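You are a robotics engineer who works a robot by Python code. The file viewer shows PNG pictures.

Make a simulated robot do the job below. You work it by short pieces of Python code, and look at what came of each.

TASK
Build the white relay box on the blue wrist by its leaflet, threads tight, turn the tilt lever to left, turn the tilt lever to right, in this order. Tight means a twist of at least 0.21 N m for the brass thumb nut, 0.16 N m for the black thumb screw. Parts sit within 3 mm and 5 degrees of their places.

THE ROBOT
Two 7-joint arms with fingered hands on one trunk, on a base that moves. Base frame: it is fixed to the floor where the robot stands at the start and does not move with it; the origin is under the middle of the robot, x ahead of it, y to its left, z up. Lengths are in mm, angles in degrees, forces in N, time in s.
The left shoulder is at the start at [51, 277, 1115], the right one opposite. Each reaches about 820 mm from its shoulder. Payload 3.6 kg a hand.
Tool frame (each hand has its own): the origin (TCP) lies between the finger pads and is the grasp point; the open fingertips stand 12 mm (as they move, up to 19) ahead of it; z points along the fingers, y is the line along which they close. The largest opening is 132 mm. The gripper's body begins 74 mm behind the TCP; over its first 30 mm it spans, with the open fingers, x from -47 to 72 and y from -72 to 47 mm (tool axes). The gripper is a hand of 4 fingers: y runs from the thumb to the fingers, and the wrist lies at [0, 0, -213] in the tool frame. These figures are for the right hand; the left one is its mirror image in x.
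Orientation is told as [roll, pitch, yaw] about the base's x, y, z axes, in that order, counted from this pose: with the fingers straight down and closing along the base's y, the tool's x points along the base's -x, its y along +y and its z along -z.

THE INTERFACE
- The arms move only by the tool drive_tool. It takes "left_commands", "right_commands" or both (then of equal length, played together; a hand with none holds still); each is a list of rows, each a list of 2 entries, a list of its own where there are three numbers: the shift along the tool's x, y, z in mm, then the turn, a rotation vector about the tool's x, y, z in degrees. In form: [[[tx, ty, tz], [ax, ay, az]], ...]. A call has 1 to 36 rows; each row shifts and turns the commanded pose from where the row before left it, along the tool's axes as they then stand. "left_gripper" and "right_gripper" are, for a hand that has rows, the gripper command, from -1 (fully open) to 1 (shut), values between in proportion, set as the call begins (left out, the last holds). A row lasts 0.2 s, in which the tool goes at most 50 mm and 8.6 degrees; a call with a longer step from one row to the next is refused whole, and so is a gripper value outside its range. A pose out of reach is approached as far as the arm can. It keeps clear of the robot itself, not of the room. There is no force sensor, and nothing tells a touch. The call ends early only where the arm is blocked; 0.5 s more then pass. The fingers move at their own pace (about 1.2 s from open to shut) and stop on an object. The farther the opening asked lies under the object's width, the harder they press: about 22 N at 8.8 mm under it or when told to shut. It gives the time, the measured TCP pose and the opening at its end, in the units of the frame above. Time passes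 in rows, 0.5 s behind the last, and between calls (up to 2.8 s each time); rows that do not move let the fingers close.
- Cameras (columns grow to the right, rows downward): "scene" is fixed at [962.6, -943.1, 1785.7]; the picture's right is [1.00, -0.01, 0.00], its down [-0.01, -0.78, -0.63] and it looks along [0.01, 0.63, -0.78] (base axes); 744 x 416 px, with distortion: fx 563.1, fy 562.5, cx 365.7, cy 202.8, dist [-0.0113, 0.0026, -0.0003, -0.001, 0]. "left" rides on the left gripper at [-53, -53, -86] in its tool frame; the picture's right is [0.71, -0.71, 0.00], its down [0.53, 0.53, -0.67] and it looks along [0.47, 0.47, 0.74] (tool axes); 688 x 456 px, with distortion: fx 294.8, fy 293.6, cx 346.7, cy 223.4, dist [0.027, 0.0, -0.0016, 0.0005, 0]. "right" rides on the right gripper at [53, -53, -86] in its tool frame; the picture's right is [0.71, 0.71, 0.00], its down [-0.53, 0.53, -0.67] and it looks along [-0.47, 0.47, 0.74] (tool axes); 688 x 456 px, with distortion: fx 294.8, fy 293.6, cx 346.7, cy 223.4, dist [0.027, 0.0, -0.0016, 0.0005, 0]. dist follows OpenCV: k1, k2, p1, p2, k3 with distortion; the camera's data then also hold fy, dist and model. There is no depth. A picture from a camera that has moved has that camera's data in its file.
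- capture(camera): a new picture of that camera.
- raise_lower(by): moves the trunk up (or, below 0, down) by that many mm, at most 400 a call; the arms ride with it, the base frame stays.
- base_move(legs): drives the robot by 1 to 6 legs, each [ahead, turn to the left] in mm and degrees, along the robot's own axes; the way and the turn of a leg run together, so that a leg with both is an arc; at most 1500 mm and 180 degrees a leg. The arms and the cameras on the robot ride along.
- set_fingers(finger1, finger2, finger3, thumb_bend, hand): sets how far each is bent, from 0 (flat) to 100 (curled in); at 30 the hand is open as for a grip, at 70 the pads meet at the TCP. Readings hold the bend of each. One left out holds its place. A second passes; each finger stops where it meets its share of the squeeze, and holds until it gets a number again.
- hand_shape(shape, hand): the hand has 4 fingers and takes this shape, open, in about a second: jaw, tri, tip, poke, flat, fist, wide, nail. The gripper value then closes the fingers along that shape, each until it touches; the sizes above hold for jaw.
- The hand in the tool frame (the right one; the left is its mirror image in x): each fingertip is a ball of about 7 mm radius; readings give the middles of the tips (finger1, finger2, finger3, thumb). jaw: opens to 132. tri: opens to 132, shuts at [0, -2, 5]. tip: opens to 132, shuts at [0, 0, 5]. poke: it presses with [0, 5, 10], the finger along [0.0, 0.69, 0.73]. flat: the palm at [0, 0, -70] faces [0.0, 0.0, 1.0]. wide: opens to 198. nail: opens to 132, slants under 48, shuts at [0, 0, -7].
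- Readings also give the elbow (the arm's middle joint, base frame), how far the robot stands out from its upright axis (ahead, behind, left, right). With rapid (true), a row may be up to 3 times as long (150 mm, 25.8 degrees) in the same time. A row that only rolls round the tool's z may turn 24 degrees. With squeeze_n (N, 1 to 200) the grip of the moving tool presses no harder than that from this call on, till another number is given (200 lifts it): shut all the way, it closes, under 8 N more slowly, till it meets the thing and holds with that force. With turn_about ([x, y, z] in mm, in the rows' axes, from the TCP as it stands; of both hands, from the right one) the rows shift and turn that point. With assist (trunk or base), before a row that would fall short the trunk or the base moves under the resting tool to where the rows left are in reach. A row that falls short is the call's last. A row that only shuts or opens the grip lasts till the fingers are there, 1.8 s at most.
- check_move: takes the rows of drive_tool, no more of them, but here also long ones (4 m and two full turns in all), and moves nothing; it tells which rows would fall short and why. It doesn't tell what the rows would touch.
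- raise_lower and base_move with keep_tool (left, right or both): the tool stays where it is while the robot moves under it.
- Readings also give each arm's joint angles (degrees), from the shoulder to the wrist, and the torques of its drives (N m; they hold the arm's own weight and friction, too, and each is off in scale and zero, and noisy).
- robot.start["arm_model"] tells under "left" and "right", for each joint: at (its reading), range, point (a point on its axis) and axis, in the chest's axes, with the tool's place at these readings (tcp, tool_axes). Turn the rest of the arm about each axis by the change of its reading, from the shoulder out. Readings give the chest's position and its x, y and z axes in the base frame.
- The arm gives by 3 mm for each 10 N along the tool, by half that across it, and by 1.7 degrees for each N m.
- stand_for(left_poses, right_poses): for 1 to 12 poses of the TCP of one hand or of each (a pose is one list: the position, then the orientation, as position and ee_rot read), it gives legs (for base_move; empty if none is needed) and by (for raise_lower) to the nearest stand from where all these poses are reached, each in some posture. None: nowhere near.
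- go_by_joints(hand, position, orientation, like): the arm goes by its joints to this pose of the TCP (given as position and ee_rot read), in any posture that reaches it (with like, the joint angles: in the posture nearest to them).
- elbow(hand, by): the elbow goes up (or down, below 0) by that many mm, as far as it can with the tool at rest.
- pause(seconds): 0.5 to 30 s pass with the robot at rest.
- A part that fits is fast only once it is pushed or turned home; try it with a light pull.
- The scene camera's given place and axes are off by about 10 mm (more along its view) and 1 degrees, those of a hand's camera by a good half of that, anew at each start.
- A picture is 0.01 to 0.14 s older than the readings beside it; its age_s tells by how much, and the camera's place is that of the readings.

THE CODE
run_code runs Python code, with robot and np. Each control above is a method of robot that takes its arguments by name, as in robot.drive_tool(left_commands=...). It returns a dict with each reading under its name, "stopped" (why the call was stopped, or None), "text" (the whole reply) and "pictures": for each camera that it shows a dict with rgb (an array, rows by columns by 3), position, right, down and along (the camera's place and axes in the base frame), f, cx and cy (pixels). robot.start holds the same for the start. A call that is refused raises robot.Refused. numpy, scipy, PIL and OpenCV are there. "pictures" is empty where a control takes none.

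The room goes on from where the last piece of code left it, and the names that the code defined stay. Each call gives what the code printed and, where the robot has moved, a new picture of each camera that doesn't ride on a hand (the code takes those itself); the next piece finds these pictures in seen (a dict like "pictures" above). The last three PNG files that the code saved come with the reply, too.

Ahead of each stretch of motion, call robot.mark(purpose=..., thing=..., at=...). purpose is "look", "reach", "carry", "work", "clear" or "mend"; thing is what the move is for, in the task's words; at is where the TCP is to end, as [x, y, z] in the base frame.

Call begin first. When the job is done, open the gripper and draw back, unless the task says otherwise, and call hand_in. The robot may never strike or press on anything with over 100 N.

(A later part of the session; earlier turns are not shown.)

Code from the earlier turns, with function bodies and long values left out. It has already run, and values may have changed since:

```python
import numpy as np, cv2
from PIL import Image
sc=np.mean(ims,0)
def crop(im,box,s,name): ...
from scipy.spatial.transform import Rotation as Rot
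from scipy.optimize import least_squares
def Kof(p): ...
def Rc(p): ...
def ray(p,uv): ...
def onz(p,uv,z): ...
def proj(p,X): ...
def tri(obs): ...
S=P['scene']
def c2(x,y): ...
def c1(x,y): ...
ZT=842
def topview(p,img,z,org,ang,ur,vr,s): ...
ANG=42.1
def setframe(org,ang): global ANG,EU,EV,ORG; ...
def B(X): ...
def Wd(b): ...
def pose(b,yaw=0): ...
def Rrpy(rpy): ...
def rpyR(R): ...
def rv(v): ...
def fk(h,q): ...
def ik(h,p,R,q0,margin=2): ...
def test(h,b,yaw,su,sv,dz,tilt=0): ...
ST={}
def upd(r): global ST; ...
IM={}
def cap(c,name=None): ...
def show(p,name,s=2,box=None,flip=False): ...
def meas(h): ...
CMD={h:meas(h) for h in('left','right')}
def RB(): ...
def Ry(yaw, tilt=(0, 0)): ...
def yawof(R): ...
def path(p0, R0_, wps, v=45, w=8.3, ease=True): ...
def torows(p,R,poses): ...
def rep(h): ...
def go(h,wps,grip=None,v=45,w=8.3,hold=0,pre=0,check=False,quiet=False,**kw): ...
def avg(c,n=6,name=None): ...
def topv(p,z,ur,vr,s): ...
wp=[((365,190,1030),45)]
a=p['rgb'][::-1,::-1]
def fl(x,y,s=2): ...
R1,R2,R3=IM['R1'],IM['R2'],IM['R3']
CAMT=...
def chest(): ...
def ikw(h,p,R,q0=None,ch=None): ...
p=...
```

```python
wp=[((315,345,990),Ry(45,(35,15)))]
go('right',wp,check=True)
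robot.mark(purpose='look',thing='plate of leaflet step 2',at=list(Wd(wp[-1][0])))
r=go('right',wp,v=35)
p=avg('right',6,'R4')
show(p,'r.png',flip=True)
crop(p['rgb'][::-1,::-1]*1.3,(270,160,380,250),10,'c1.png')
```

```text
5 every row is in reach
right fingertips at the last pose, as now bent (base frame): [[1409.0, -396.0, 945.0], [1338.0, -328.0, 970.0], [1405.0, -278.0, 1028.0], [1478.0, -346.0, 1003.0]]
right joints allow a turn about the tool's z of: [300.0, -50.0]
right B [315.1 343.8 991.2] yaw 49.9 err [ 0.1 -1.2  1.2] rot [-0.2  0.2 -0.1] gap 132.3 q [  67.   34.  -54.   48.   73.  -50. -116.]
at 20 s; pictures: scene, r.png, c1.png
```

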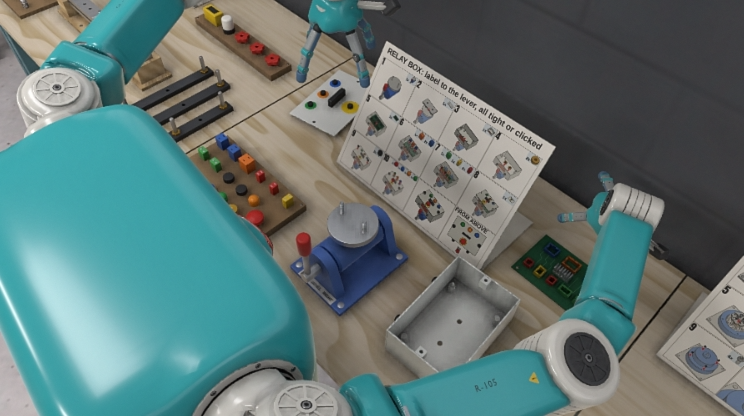

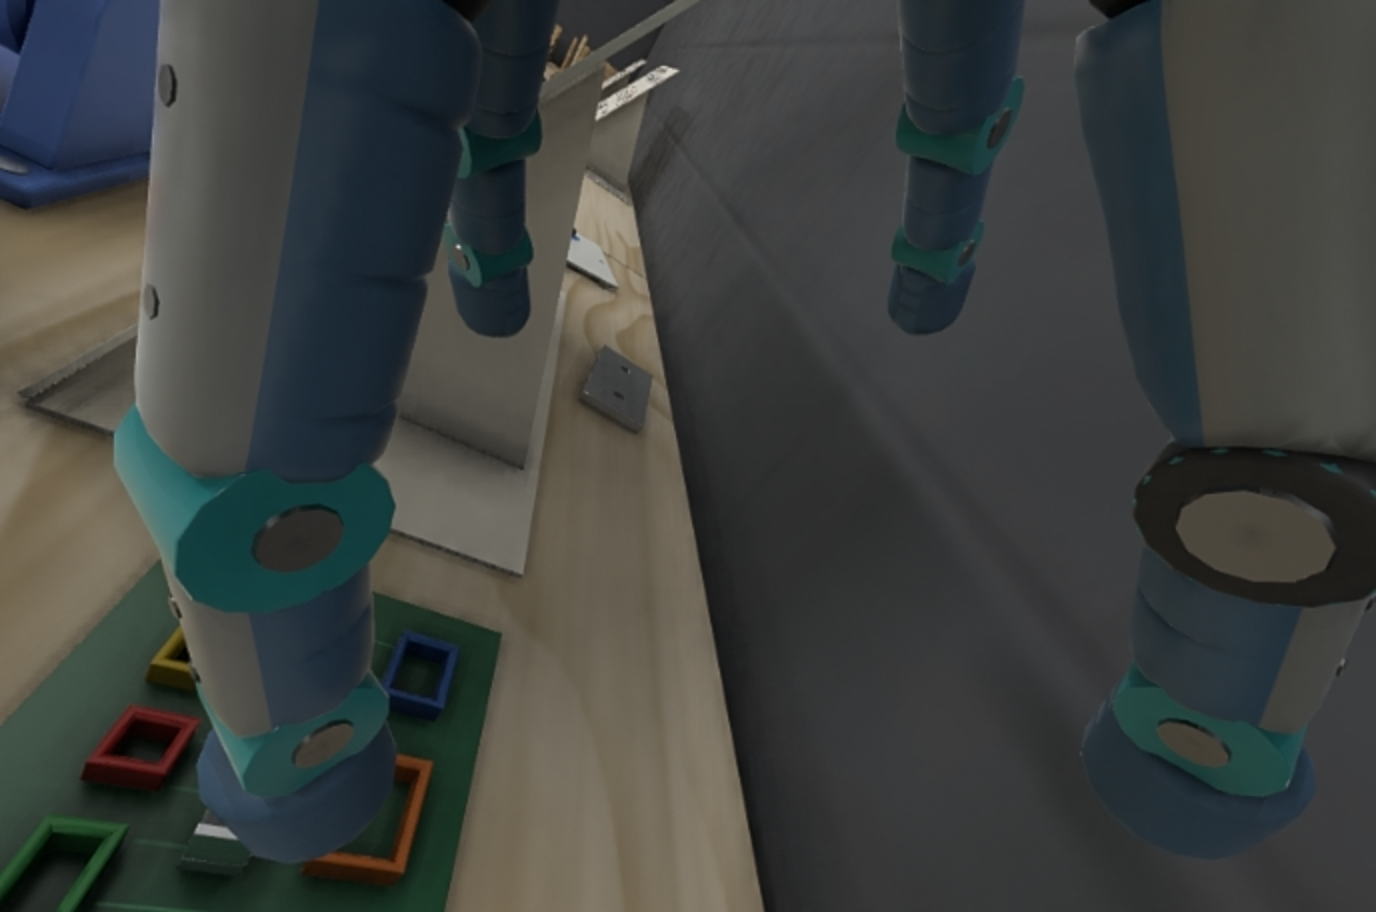

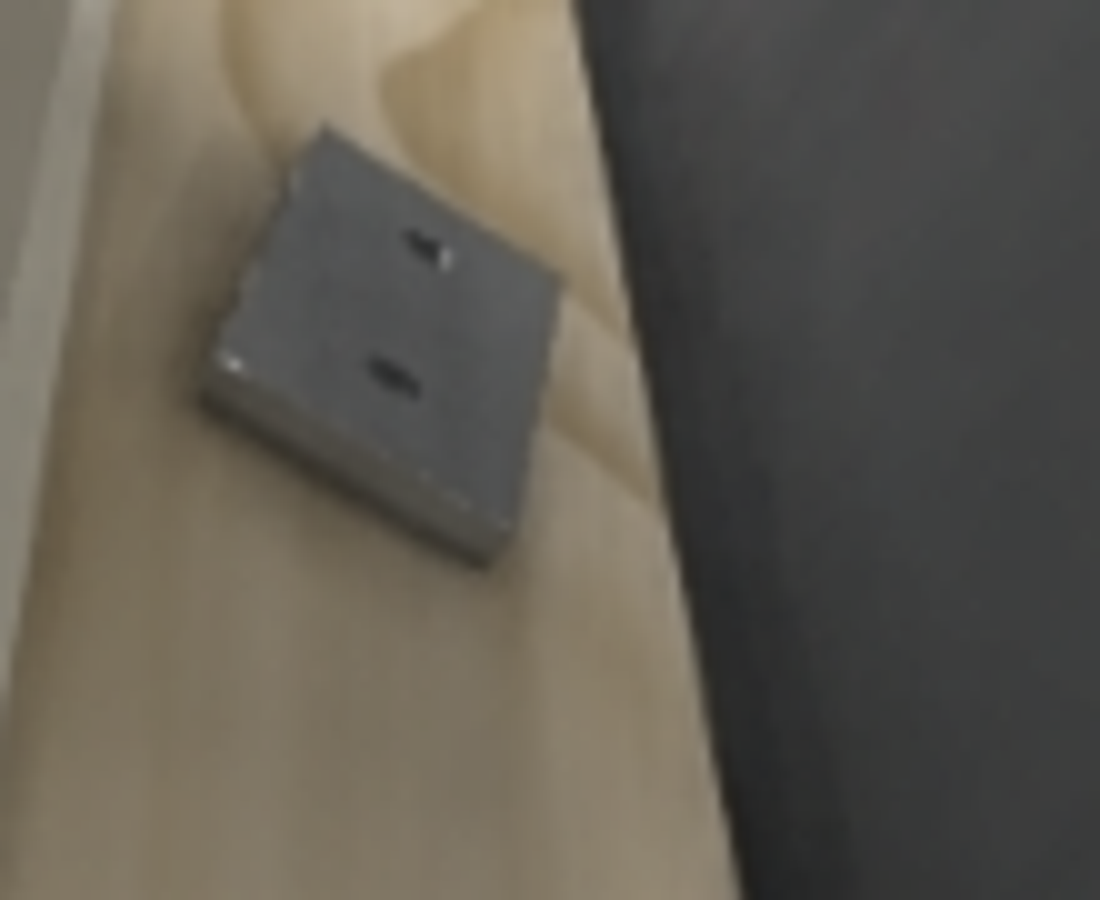

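```python
np.set_printoptions(precision=2,suppress=True,linewidth=170)
for k,h in(('R0','right'),('L0','left')):
    IM[k].update(cam=h,tcp=np.array(robot.start[h+'_position']),rot=np.array(robot.start[h+'_ee_rot']),q=np.array(robot.start[h+'_joint angles']),tips=np.array(robot.start[h+'_fingertips']))
S=dict(S);S['rgb']=sc;S['cam']='scene';IM['S']=S
for k,p in IM.items():
    if p['cam']=='scene':continue
    R=Rrpy(p['rot']);print(k,R.T@(p['position']-p['tcp']),np.degrees(Rot.from_matrix(CAMT[p['cam']][1].T@R.T@Rc(p)).as_rotvec()))
print(robot.capture(camera='right')['text'])
from PIL import ImageDraw
def sheet(items,name,r=12,s=10,cols=6,gain=1.2):
    # items: (label,pic,uv) ; tiles centred on uv, unflipped, with a cross at uv
    T=2*r*s;rows=(len(items)+cols-1)//cols;out=Image.new('RGB',(cols*T,rows*T));d=ImageDraw.Draw(out)
    for i,(lab,p,uv) in enumerate(items):
        M=np.array([[1/s,0,uv[0]-(T/2-.5)/s],[0,1/s,uv[1]-(T/2-.5)/s]])
        t=cv2.warpAffine(np.asarray(p['rgb'],np.float32),M,(T,T),flags=cv2.INTER_CUBIC|cv2.WARP_INVERSE_MAP)
        t=t*min(3,230/max(1,np.percentile(t,99)))
        x,y=(i%cols)*T,(i//cols)*T;out.paste(Image.fromarray(t.clip(0,255).astype(np.uint8)),(x,y))
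        cx,cy=x+T//2,y+T//2
        for a,b in[(-14,-4),(4,14)]:
            d.line([cx+a,cy,cx+b,cy],fill=(255,0,255));d.line([cx,cy+a,cx,cy+b],fill=(255,0,255))
        d.rectangle([x,y,x+T-1,y+T-1],outline=(0,0,0));d.text((x+3,y+3),lab,fill=(255,255,0),stroke_width=1,stroke_fill=(0,0,0))
    out.save(name)
OB={}
def ob(pt,k,uv): OB.setdefault(pt,{})[k]=np.array(uv,float)
for n,l in {'pcbFL':[('R1',759,664),('R2',818,363),('R3',783,516)],'pcbFR':[('R1',987,843),('R2',989,452),('R3',836,838)],'pcbBL':[('R1',846,559),('R3',984,514),('R4',502,633)],'pcbBR':[('R1',1053,690),('R2',1050,382),('R3',1131,837)],
 'boxBL':[('R1',577,675),('R2',691,314),('R3',608,357)],'boxBR':[('R1',783,833),('R2',845,384),('R3',613,558)],'boxFR':[('R2',646,592),('R3',80,607)],'boxFL':[('R2',481,465)],'holeB':[('R1',592,902),('R2',699,467),('R3',493,537)],'holeF':[('R2',648,515),('R3',388,546)],
 'bossB':[('R1',659,764),('R2',754,353),('R3',590,443)],'bossF':[('R2',569,510)],'footBR':[('R1',807,531),('R2',857,297),('R3',967,468),('R4',523,574)],'wbBR':[('R1',431,673),('R2',569,352),('R3',555,342)],'wbFR':[('R1',171,899),('R2',410,446)],'leafTR':[('R1',847,268)]}.items():
    for k,x,y in l: ob(n,k,fl(x,y))
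for n,x,y in[('pcbFL',966,348),('pcbFR',1237,564),('pcbBL',1106,218),('pcbBR',1372,414),('boxBL',756,305),('boxBR',1000,479),('boxFR',720,808),('boxFL',468,599),('holeB',757,567),('holeF',680,653),('bossB',862,402),('bossF',604,686),('footBR',1053,172),('wbBR',517,306),('wbFR',283,499)]: ob(n,'S',c1(x,y))
ob('leafTR','S',(555.2,146.3))
L=[(n+' '+k,IM[k],uv) for n in OB for k,uv in OB[n].items()]
sheet(L[:30],'c1.png');sheet(L[30:],'c2.png')
```

```text
L1 [-52.07 -51.46 -84.87] [-0.05 -0.04  0.  ]
R1 [ 53.07 -54.26 -85.5 ] [-0.09 -0.06  0.07]
R2 [ 53.99 -53.79 -85.71] [0.06 0.08 0.01]
R0 [ 52.45 -55.06 -87.3 ] [ 0.   -0.18 -0.  ]
L0 [-51.55 -52.   -84.79] [-0.01  0.02 -0.  ]
R3 [ 52.98 -52.58 -86.4 ] [-0.1  -0.02 -0.03]
R4 [ 54.28 -51.98 -86.02] [ 0.13  0.21 -0.05]
taken
at 20 s; pictures: c1.png, c2.png
```

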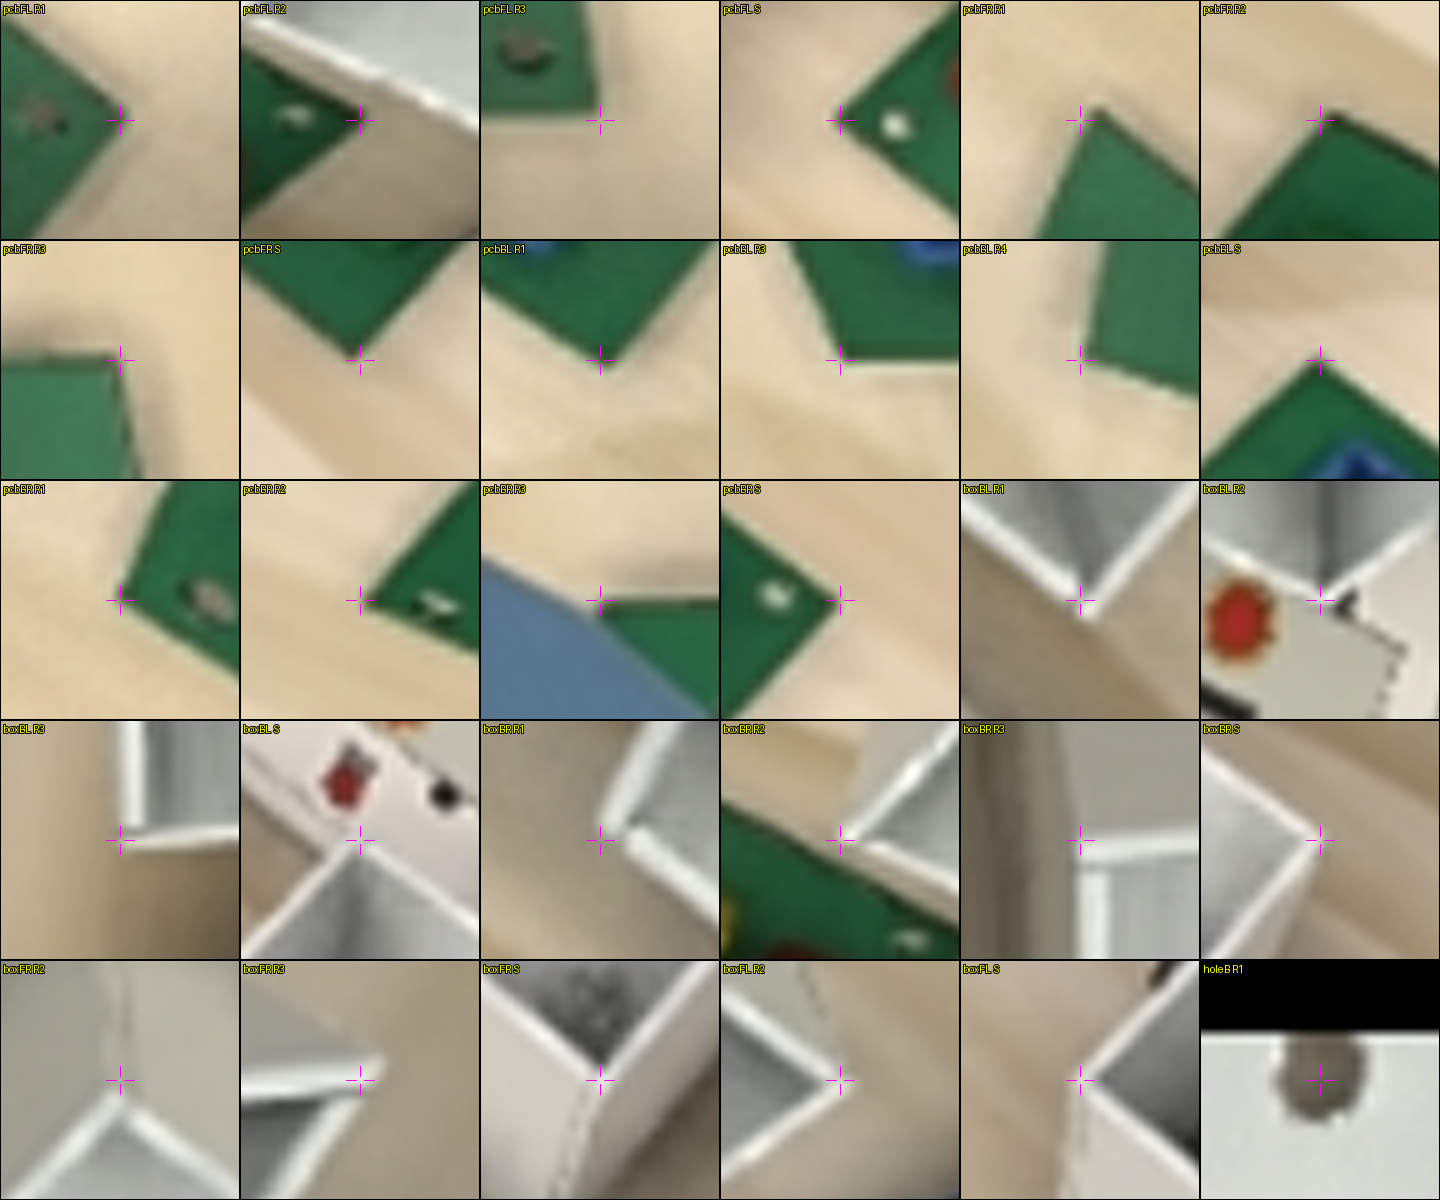

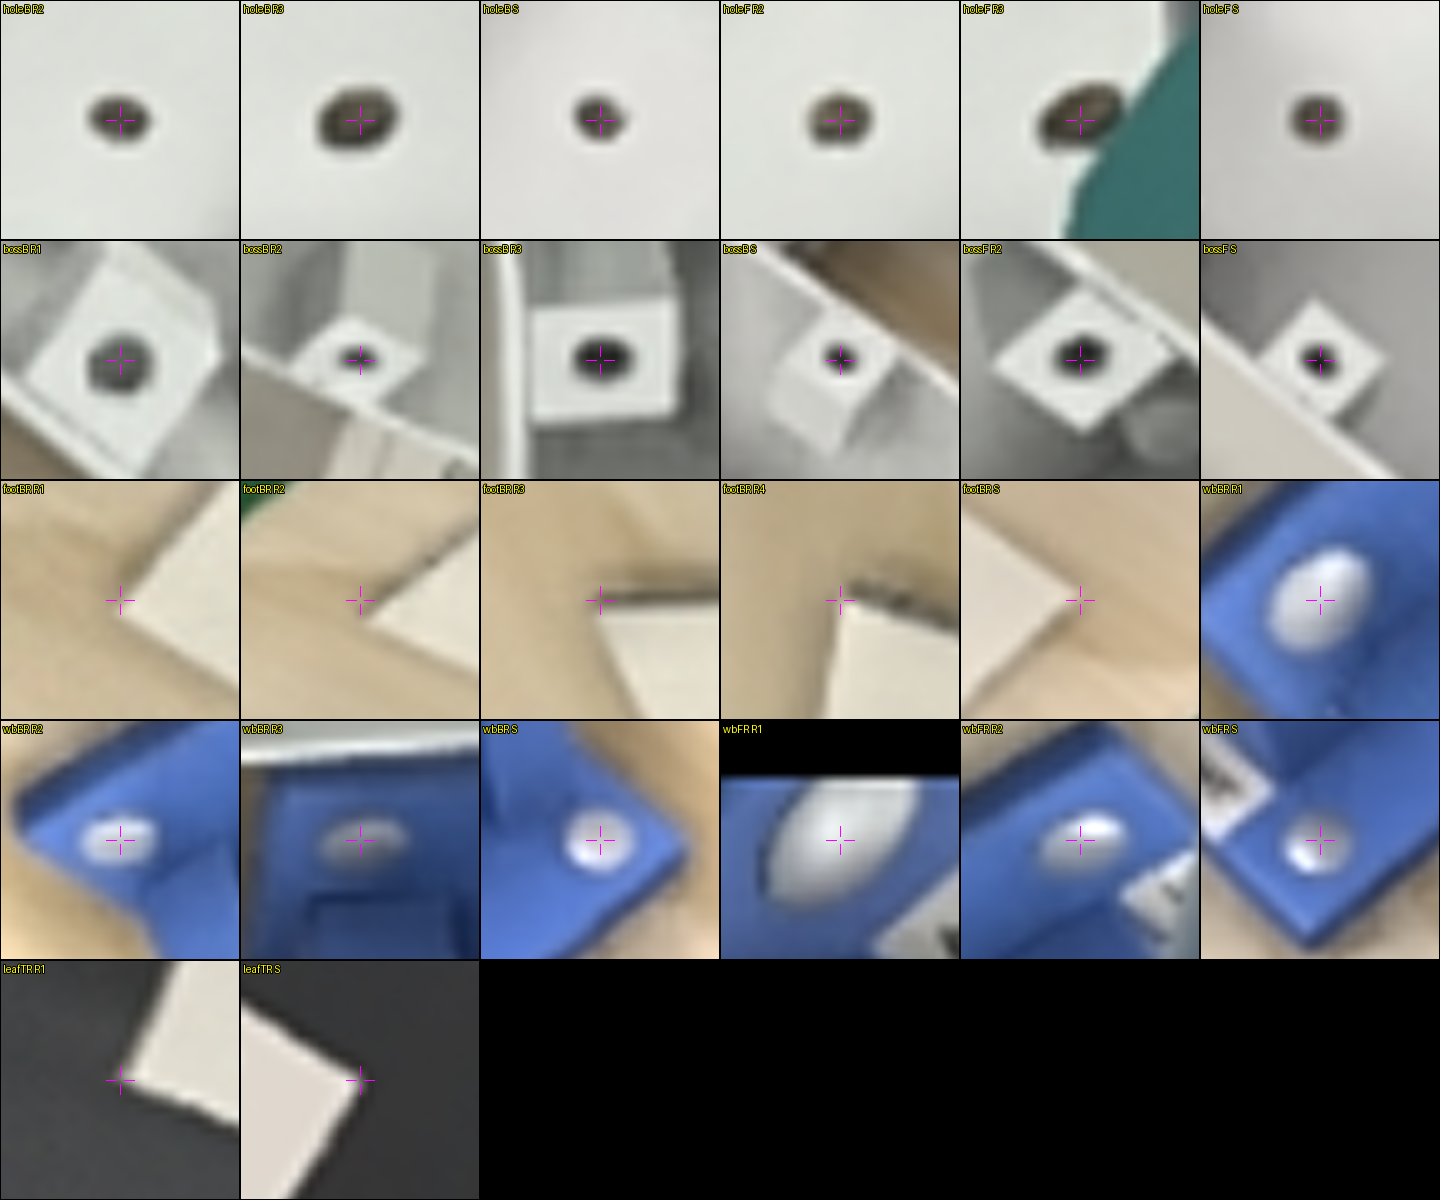

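```python
def adj(n,k,dx,dy): OB[n][k]=OB[n][k]+np.array([dx,dy])/10
adj('pcbFL','R1',8,0);adj('pcbFL','R2',8,0);adj('pcbFL','R3',0,-4);adj('pcbFR','R1',14,-10);adj('pcbFR','R2',10,-6);adj('pcbFR','R3',0,-3);adj('pcbFR','S',-4,0);adj('pcbBL','R1',6,10);adj('pcbBL','R4',5,2);adj('pcbBR','R1',-4,-2);adj('pcbBR','R2',0,6);del OB['pcbBR']['R3']
adj('boxBL','R1',8,20);adj('boxBL','R2',2,6);adj('boxBL','R3',0,10);adj('boxBL','S',0,-6);adj('boxBR','R1',-5,-3);adj('boxBR','R2',-8,4);adj('boxBR','R3',-3,2);adj('boxBR','S',4,-3);adj('boxFR','R2',0,6);adj('boxFR','R3',28,-12);adj('boxFR','S',0,3);adj('boxFL','R2',14,0);adj('boxFL','S',-5,-2)
adj('holeB','R1',3,-3);adj('holeB','R2',0,-2);adj('holeB','R3',-3,0);adj('holeB','S',-1,-2);adj('holeF','R3',1,-3);adj('holeF','S',-3,-1);adj('bossB','R1',1,4);adj('bossB','R2',-1,-2);adj('bossB','R3',4,0);adj('bossF','R2',2,-3)
adj('footBR','R1',-3,10);adj('footBR','R2',6,22);adj('footBR','R3',-4,14);adj('footBR','R4',2,4);adj('footBR','S',-2,-3);adj('wbBR','R3',4,2);adj('wbFR','R2',3,3);adj('wbFR','S',-3,3);del OB['wbFR']['R1']
def u2(x,y,s=2): return ((x+.5)/s-.5,(y+.5)/s-.5)
def r0(x,y): return (100+(x+.5)/4-.5,130+(y+.5)/4-.5)
def r4(x,y): return (687-(270+(x+.5)/10-.5),455-(160+(y+.5)/10-.5))
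new={'nutA':[('R0',r0(871,222)),('L1',u2(710,466)),('S',c2(192,635))],'nutB':[('R0',r0(299,263)),('L1',u2(799,374)),('S',c2(403,797))],
'trayFLs':[('R0',r0(1103,161)),('L1',u2(684,488)),('S',c2(118,596))],'trayBRs':[('L1',u2(767,207)),('S',c2(758,774))],
'lidholeB':[('R0',r0(927,990)),('L1',u2(122,78)),('S',c2(1039,157))],'lidholeF':[('R0',r0(832,819)),('S',c2(819,358))],
'lidY':[('R0',r0(801,932)),('L1',u2(285,99)),('S',c2(1001,277))],'lidBlue':[('R0',r0(995,961)),('L1',u2(194,177)),('S',c2(924,157))],'lidOr':[('R0',r0(975,916)),('L1',u2(276,212)),('S',c2(865,212))],
'studL':[('L1',u2(1037,85)),('S',c1(286,93)),('R1',fl(103,549))],'studR':[('S',c1(375,174)),('R1',fl(149,617))],'wbFL':[('L1',u2(969,173)),('S',c1(115,341))],
'orTop':[('R0',r0(684,590)),('L1',u2(653,379)),('S',c2(482,544)),('R1',fl(49,442))]}
for n,l in new.items():
    for k,uv in l: ob(n,k,uv)
L=[(n+' '+k,IM[k],uv) for n in new for k,uv in OB[n].items()]
sheet(L,'c1.png')
```

```text
at 20 s; pictures: c1.png
```

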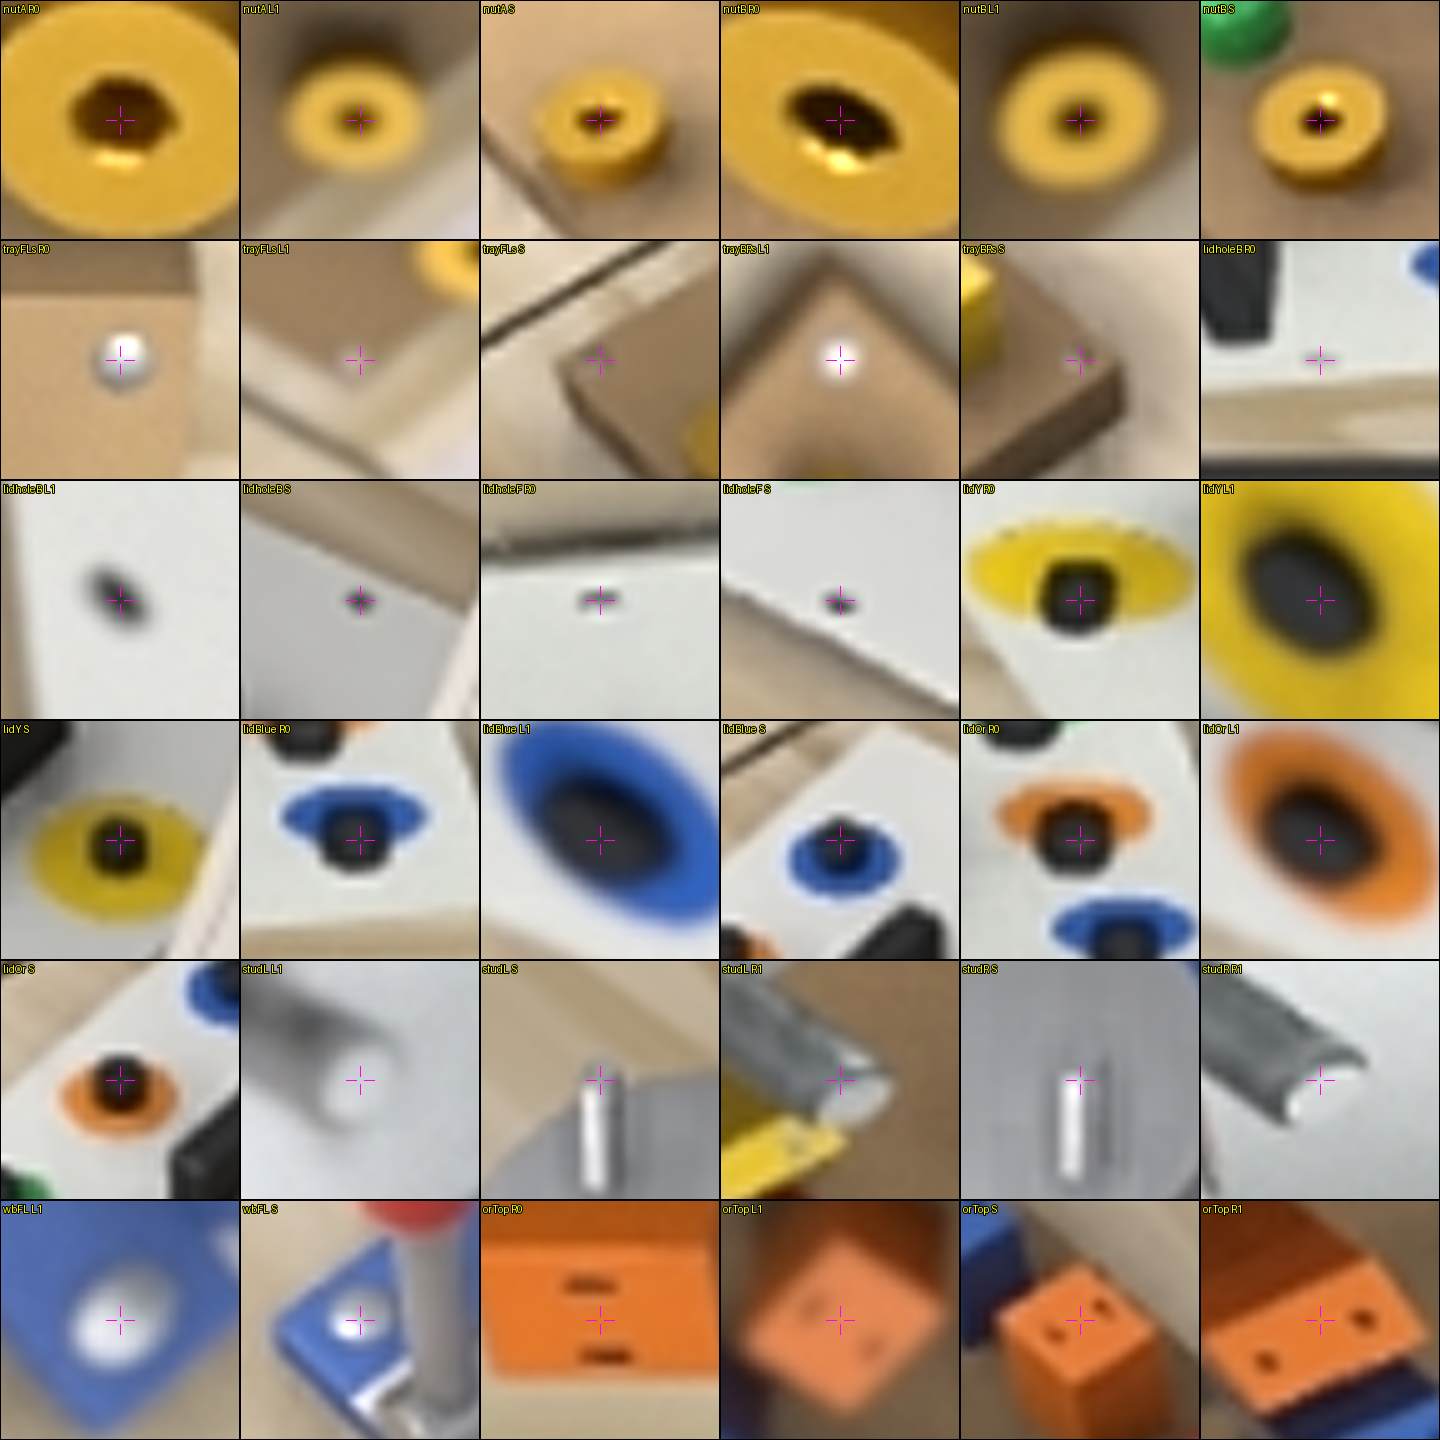

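```python
adj('studL','R1',13,19);adj('studR','R1',8,12);adj('orTop','R1',-4,20);adj('orTop','L1',0,8);adj('orTop','R0',-3,0);adj('lidOr','L1',5,5);adj('lidBlue','L1',2,2);adj('lidY','L1',-8,0);adj('lidY','R0',-2,6);adj('lidBlue','R0',-5,6);adj('lidOr','R0',-4,6);adj('wbFL','L1',3,-3);adj('nutA','R0',3,0)
del OB['lidholeB']['R0']
STAND={k:1 for k in IM};STAND['R0']=STAND['L0']=0
CAL={c:np.zeros(6) for c in('left','right','scene')};SOFF={0:np.zeros(3),1:np.zeros(3)};PN={};PT={};FIXSTAND=1
def projRT(p,c,R,X):
    Y=(np.atleast_2d(X)-c)@R;x=Y[:,0]/Y[:,2];y=Y[:,1]/Y[:,2];r2=x*x+y*y;k1,k2,p1,p2,k3=p['dist'];g=1+k1*r2+k2*r2*r2
    return np.c_[(x*g+2*p1*x*y+p2*(r2+2*x*x))*p['f']+p['cx'],(y*g+p1*(r2+2*y*y)+2*p2*x*y)*p['fy']+p['cy']]
def campose(p,cal,so=None,pn=None):
    R=p.get('_R');
    if R is None: R=p['_R']=Rc(p)
    c=np.array(p['position'])+R@cal[:3];R=R@rv(np.radians(cal[3:]))
    if pn is not None: c=c+pn[:3];R=rv(np.radians(pn[3:]))@R
    if so is not None and p['cam']!='scene':
        Q=rv([0,0,np.radians(so[2])]);c=Q@(c-ORG)+ORG+[so[0],so[1],0];R=Q@R
    return c,R
def C(k,pn=True):
    p=IM[k] if isinstance(k,str) else k
    c,R=campose(p,CAL[p['cam']],SOFF.get(STAND.get(k)) if isinstance(k,str) else None,PN.get(k) if (isinstance(k,str) and pn) else None)
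    q=dict(p);q.update(position=c,right=R[:,0],down=R[:,1],along=R[:,2]);q.pop('_R',None);return q
from scipy.sparse import lil_matrix
def BA(sp=0.7,sr=0.1,verbose=True,extra=None):
    pts=[n for n in OB if len(OB[n])>=2];pics=sorted({k for n in pts for k in OB[n]});cams=['left','right','scene'];sts=[s for s in SOFF if s!=FIXSTAND]
    x0=np.concatenate([CAL[c] for c in cams]+[SOFF[s] for s in sts]+[PN.get(k,np.zeros(6)) for k in pics]+[tri([(C(k),uv) for k,uv in OB[n].items()])[0] for n in pts])
    o1=18;o2=o1+3*len(sts);o3=o2+6*len(pics)
    idx={k:[i for i,n in enumerate(pts) if k in OB[n]] for k in pics};uvs={k:np.array([OB[pts[i]][k] for i in idx[k]]) for k in pics}
    def f(x,det=False):
        X=x[o3:].reshape(-1,3);r=[];D={}
        for j,k in enumerate(pics):
            p=IM[k];ci=cams.index(p['cam']);so=x[o1+3*sts.index(STAND[k]):][:3] if STAND[k] in sts else None;pn=x[o2+6*j:o2+6*j+6]
            c,R=campose(p,x[6*ci:6*ci+6],so,pn);e=projRT(p,c,R,X[idx[k]])-uvs[k];D[k]=e
            e=e/0.4;r.append((e/np.sqrt(np.sqrt(1+(e**2).sum(1)/6))[:,None]).ravel())
            r.append(pn/np.array([sp]*3+[sr]*3)*(1 if p['cam']!='scene' else 100))
        r.append(x[:18]/np.array(([4]*3+[.5]*3)*2+[10,10,20,1,1,1]));r.append(x[o1:o2]/np.tile([4,4,.3],len(sts)))
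        if extra: r.append(np.array(extra(dict(zip(pts,X)),{c:x[6*i:6*i+6] for i,c in enumerate(cams)})))
        return D if det else np.concatenate(r)
    s=least_squares(f,x0,x_scale='jac',max_nfev=30);x=s.x
    sd=np.sqrt(np.diag(np.linalg.pinv(s.jac.T@s.jac)))
    for i,c in enumerate(cams):CAL[c]=x[6*i:6*i+6].copy()
    for i,t in enumerate(sts):SOFF[t]=x[o1+3*i:o1+3*i+3].copy()
    for j,k in enumerate(pics):PN[k]=x[o2+6*j:o2+6*j+6].copy()
    for i,n in enumerate(pts):PT[n]=x[o3+3*i:o3+3*i+3].copy()
    if verbose:
        print('cost',s.cost)
        for i,c in enumerate(cams):print(c,CAL[c],'+-',sd[6*i:6*i+6])
        print(SOFF);D=f(x,True)
        for k in pics:print(k,PN[k],'rms %.2f'%np.sqrt((D[k]**2).mean()),[(pts[i],e.round(1).tolist()) for i,e in zip(idx[k],D[k]) if np.abs(e).max()>1.2])
        if verbose>1:
            for i,n in enumerate(pts):print(n,B(PT[n]),sd[o3+3*i:o3+3*i+3].round(1))
BA(verbose=2)
```

```text
cost 31.62634936129142
left [-4.43 -0.9  -8.04 -0.17 -0.52 -0.54] +- [2.57 2.07 2.04 0.24 0.28 0.21]
right [ 4.84 -6.24  8.66  0.12  0.18  0.33] +- [1.52 1.9  1.69 0.17 0.16 0.16]
scene [  6.09  -1.39 -15.58  -0.49  -0.03  -0.96] +- [3.39 3.84 3.53 0.18 0.18 0.16]
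{0: array([-3.73,  0.25,  0.11]), 1: array([0., 0., 0.])}
L1 [0.2  0.12 0.16 0.03 0.   0.  ] rms 0.13 []
R0 [-0.11  0.01 -0.1   0.01  0.    0.01] rms 0.11 []
R1 [ 0.24 -0.15 -0.45 -0.01  0.02 -0.05] rms 0.19 []
R2 [-0.28  0.32  0.39  0.02 -0.05  0.  ] rms 0.20 []
R3 [ 0.35 -0.57 -0.45 -0.09 -0.04  0.05] rms 0.19 []
R4 [-0.42  0.29  0.43  0.05  0.04  0.03] rms 0.14 []
S [ 0. -0.  0. -0. -0.  0.] rms 0.23 []
pcbFL [224.67 243.59 819.65] [1.3 1.4 2.6]
pcbFR [388.73 245.54 819.04] [1.6 1.5 2.7]
pcbBL [223.83 363.36 820.33] [1.4 1.7 2.8]
pcbBR [386.91 365.65 820.16] [2.  1.8 3. ]
boxBL [161.45 140.15 893.67] [1.3 1.3 2.2]
boxBR [299.84 154.13 893.98] [1.4 1.3 2.2]
boxFR [319.97 -55.22 893.49] [1.5 1.7 2.3]
boxFL [181.07 -68.16 892.11] [1.6 2.  2.8]
holeB [237.58  72.37 820.69] [1.4 1.4 2.4]
holeF [243.43  12.91 820.76] [1.5 1.5 2.4]
bossB [231.71 136.43 893.16] [1.3 1.3 2.2]
bossF [249.59 -51.25 892.37] [1.5 2.1 3.1]
footBR [184.68 367.23 819.94] [1.4 1.7 2.7]
wbBR [ 60.41  84.43 829.72] [1.5 1.4 2.4]
wbFR [ 64.42 -76.01 828.69] [1.8 2.  3.1]
leafTR [ 184.95  330.76 1080.31] [1.9 3.4 2.7]
nutA [-388.57 -131.67  853.91] [2.6 2.3 2.7]
nutB [-251.31 -112.11  852.74] [2.3 2.  2.4]
trayFLs [-442.66 -142.35  840.54] [2.8 2.5 2.9]
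trayBRs [-172.24   12.97  839.4 ] [2.  1.8 2.7]
lidholeB [-411.89  386.5   825.5 ] [2.5 6.4 6.4]
lidholeF [-364.62  200.01  829.7 ] [2.4 2.6 2.8]
lidY [-345.51  302.04  835.56] [2.2 2.7 2.9]
lidBlue [-441.96  332.67  836.24] [2.4 3.3 3.1]
lidOr [-429.31  281.75  835.68] [2.4 3.  2.9]
studL [-28.75  10.16 983.12] [1.5 1.4 2. ]
studR [ 30.8   11.81 982.36] [1.6 1.5 2.2]
wbFL [-59.25 -81.78 829.29] [1.9 1.8 2.6]
orTop [-333.64  -12.69  871.36] [2.3 2.1 2.3]
at 20 s; pictures: none, as the robot has not moved
```

```python
ZT=818
c4=C('R4');c3=C('R3')
print('plate near-back bottom',[B(x) if i==0 else x for i,x in enumerate(tri([(c4,r4(487,568)),(c3,(687-(430+58.0-.5),455-(90+57.6-.5)))]))])
for n,uv,z in [('FR',r4(215,357),8),('BR',r4(513,530),8),('BL',r4(568,275),8),('FL',r4(325,124),8),('h1',r4(393,378),8),('h2',r4(430,250),8),('FRb',r4(200,400),0),('BRb',r4(487,568),0),('wall1',fl(765,910),0),('wall2',fl(668,400),0),('wall3',fl(634,208),0),('strut',fl(524,468),2),('footBL',fl(566,293),2),('lidBR',fl(618,286),6)]:
    print(n,B(onz(c4,uv,ZT+z)))
def onplane(p,uv,axis,val):
    o,d=ray(p,uv);o=B(o);d=RB().T@d;return o+d*(val-o[axis])/d[axis]
print('strut top',onplane(c4,fl(604,66),0,100))
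cs=C('S')
print('leafTL',B(onz(cs,(387,41.5),1080)),'leafBL',B(onz(cs,(337,162),ZT+2)),'leafBR',B(onz(c3,fl(673,473),ZT+2)))
for uv in[(147,176),(363,415),(356,55),(686,276)]:print(B(onz(cs,uv,ZT)))
for k in('R1','L1'):
    p=C(k,False);R=Rrpy(IM[k]['rot']);uv=proj(p,IM[k]['tcp']+IM[k]['tips']@R.T);print(uv)
    im=Image.fromarray(np.asarray(p['rgb']).astype(np.uint8)).resize((1376,912),Image.BICUBIC);d=ImageDraw.Draw(im)
    for t in IM[k]['tips']:
        X=IM[k]['tcp']+R@t;u=proj(p,X)[0]*2+.5;r=2*295*7/((X-p['position'])@p['along']);d.ellipse([u[0]-r,u[1]-r,u[0]+r,u[1]+r],outline=(255,0,0))
    im.save(k+'.png')
```

```text
plate near-back bottom [array([-13.94, 438.24, 819.2 ]), [0.1, 0.1]]
FR [-22.09 383.5  826.  ]
BR [-17.05 439.03 826.  ]
BL [-132.41  455.    826.  ]
FL [-138.2   399.57  826.  ]
h1 [-47.85 415.85 826.  ]
h2 [-107.67  423.15  826.  ]
FRb [-22.05 385.18 818.  ]
BRb [-16.16 438.93 818.  ]
wall1 [308.25 493.39 818.  ]
wall2 [-112.64  476.49  818.  ]
wall3 [-984.15  449.43  818.  ]
strut [100.82 355.07 820.  ]
footBL [-231.61  352.66  820.  ]
lidBR [-351.22  413.12  824.  ]
strut top [ 100.    294.34 1023.41]
leafTL [-235.4   314.57 1080.  ] leafBL [-229.18  161.97  820.  ] leafBR [188.82 177.17 820.  ]
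[-484.73 -192.07  818.  ]
[ 247.19 -179.73  818.  ]
[-505.67  463.29  818.  ]
[477.18 494.93 818.  ]
[[532.04  82.53]
 [444.01 306.19]
 [232.66 307.59]
 [118.    80.44]]
[[192.    75.47]
 [263.37 283.02]
 [454.7  288.49]
 [543.48  78.4 ]]
at 20 s; pictures: R1.png, L1.png
```

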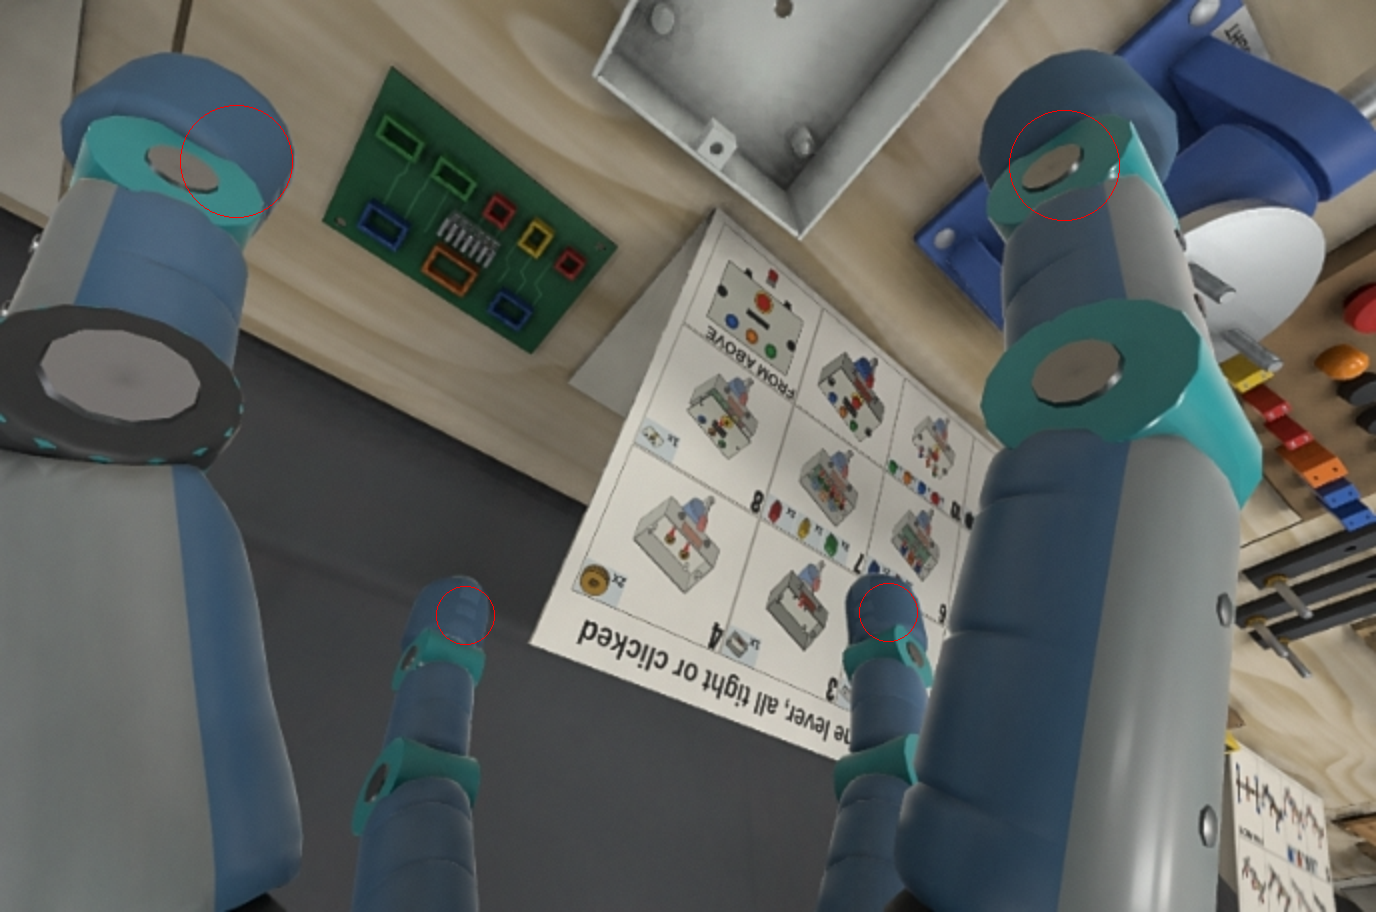

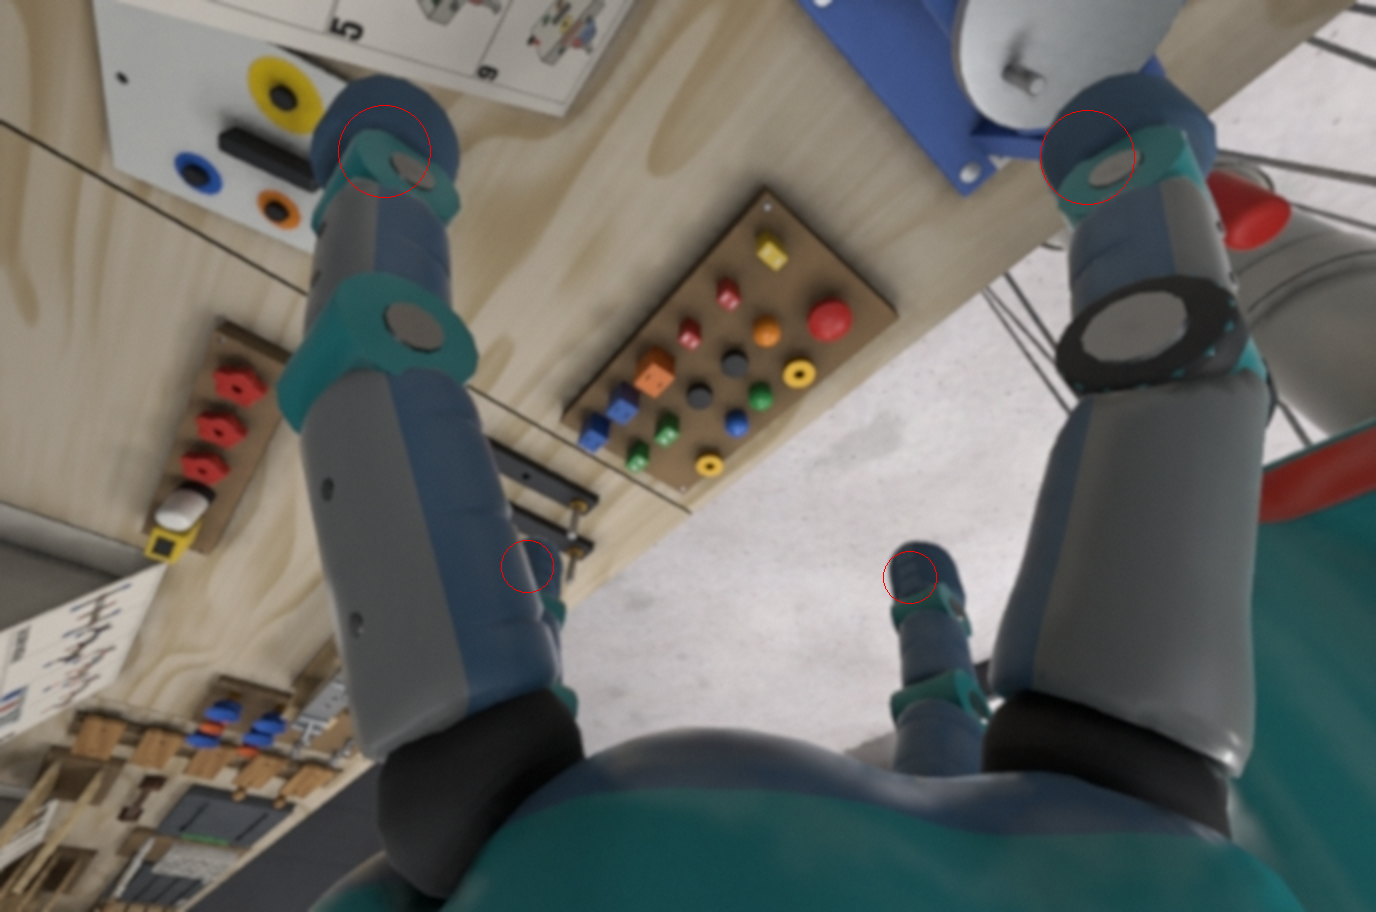

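```python
for h,yw in(('right',-90),('left',-90)):
    r=robot.stand_for(**{h+'_poses':[pose((-77,419,830),yw-8),pose((-77,400,1110),yw-8)]});print(h,r['text'])
    if r.get('legs'):
        x=np.array([*ST['robot x, y, heading'][:2],0]);hd=ST['robot x, y, heading'][2]
        for d,t in r['legs']:
            x+=d*np.array([np.cos(np.radians(hd)),np.sin(np.radians(hd)),0]);hd+=t
        print(B(x),hd-ANG)
crop(sc,(0,20,200,380),4,'c1.png')
def hp(p,g=12,sg=12):
    a=np.asarray(p['rgb'],np.float32).mean(2);a=cv2.GaussianBlur(a,(0,0),1);return (128+g*(a-cv2.GaussianBlur(a,(0,0),sg))).clip(0,255).astype(np.uint8)
Image.fromarray(np.vstack([np.hstack([hp(IM['R1']),hp(IM['R4'])]),np.hstack([hp(IM['R2']),np.pad(hp(IM['S'])[:,56:],((0,40),(0,0)))])])).save('c2.png')
```

```text
right legs: [[0.0, 71.6], [237.2, 0.0], [0.0, -11.6]]
by: -100.0
[-169.33 -278.18    0.  ] 57.1
left legs: [[75.0, 0.0], [0.0, -60.0]]
by: 0.0
[  55.46 -289.44    0.  ] -62.9
at 20 s; pictures: scene, c1.png, c2.png
```

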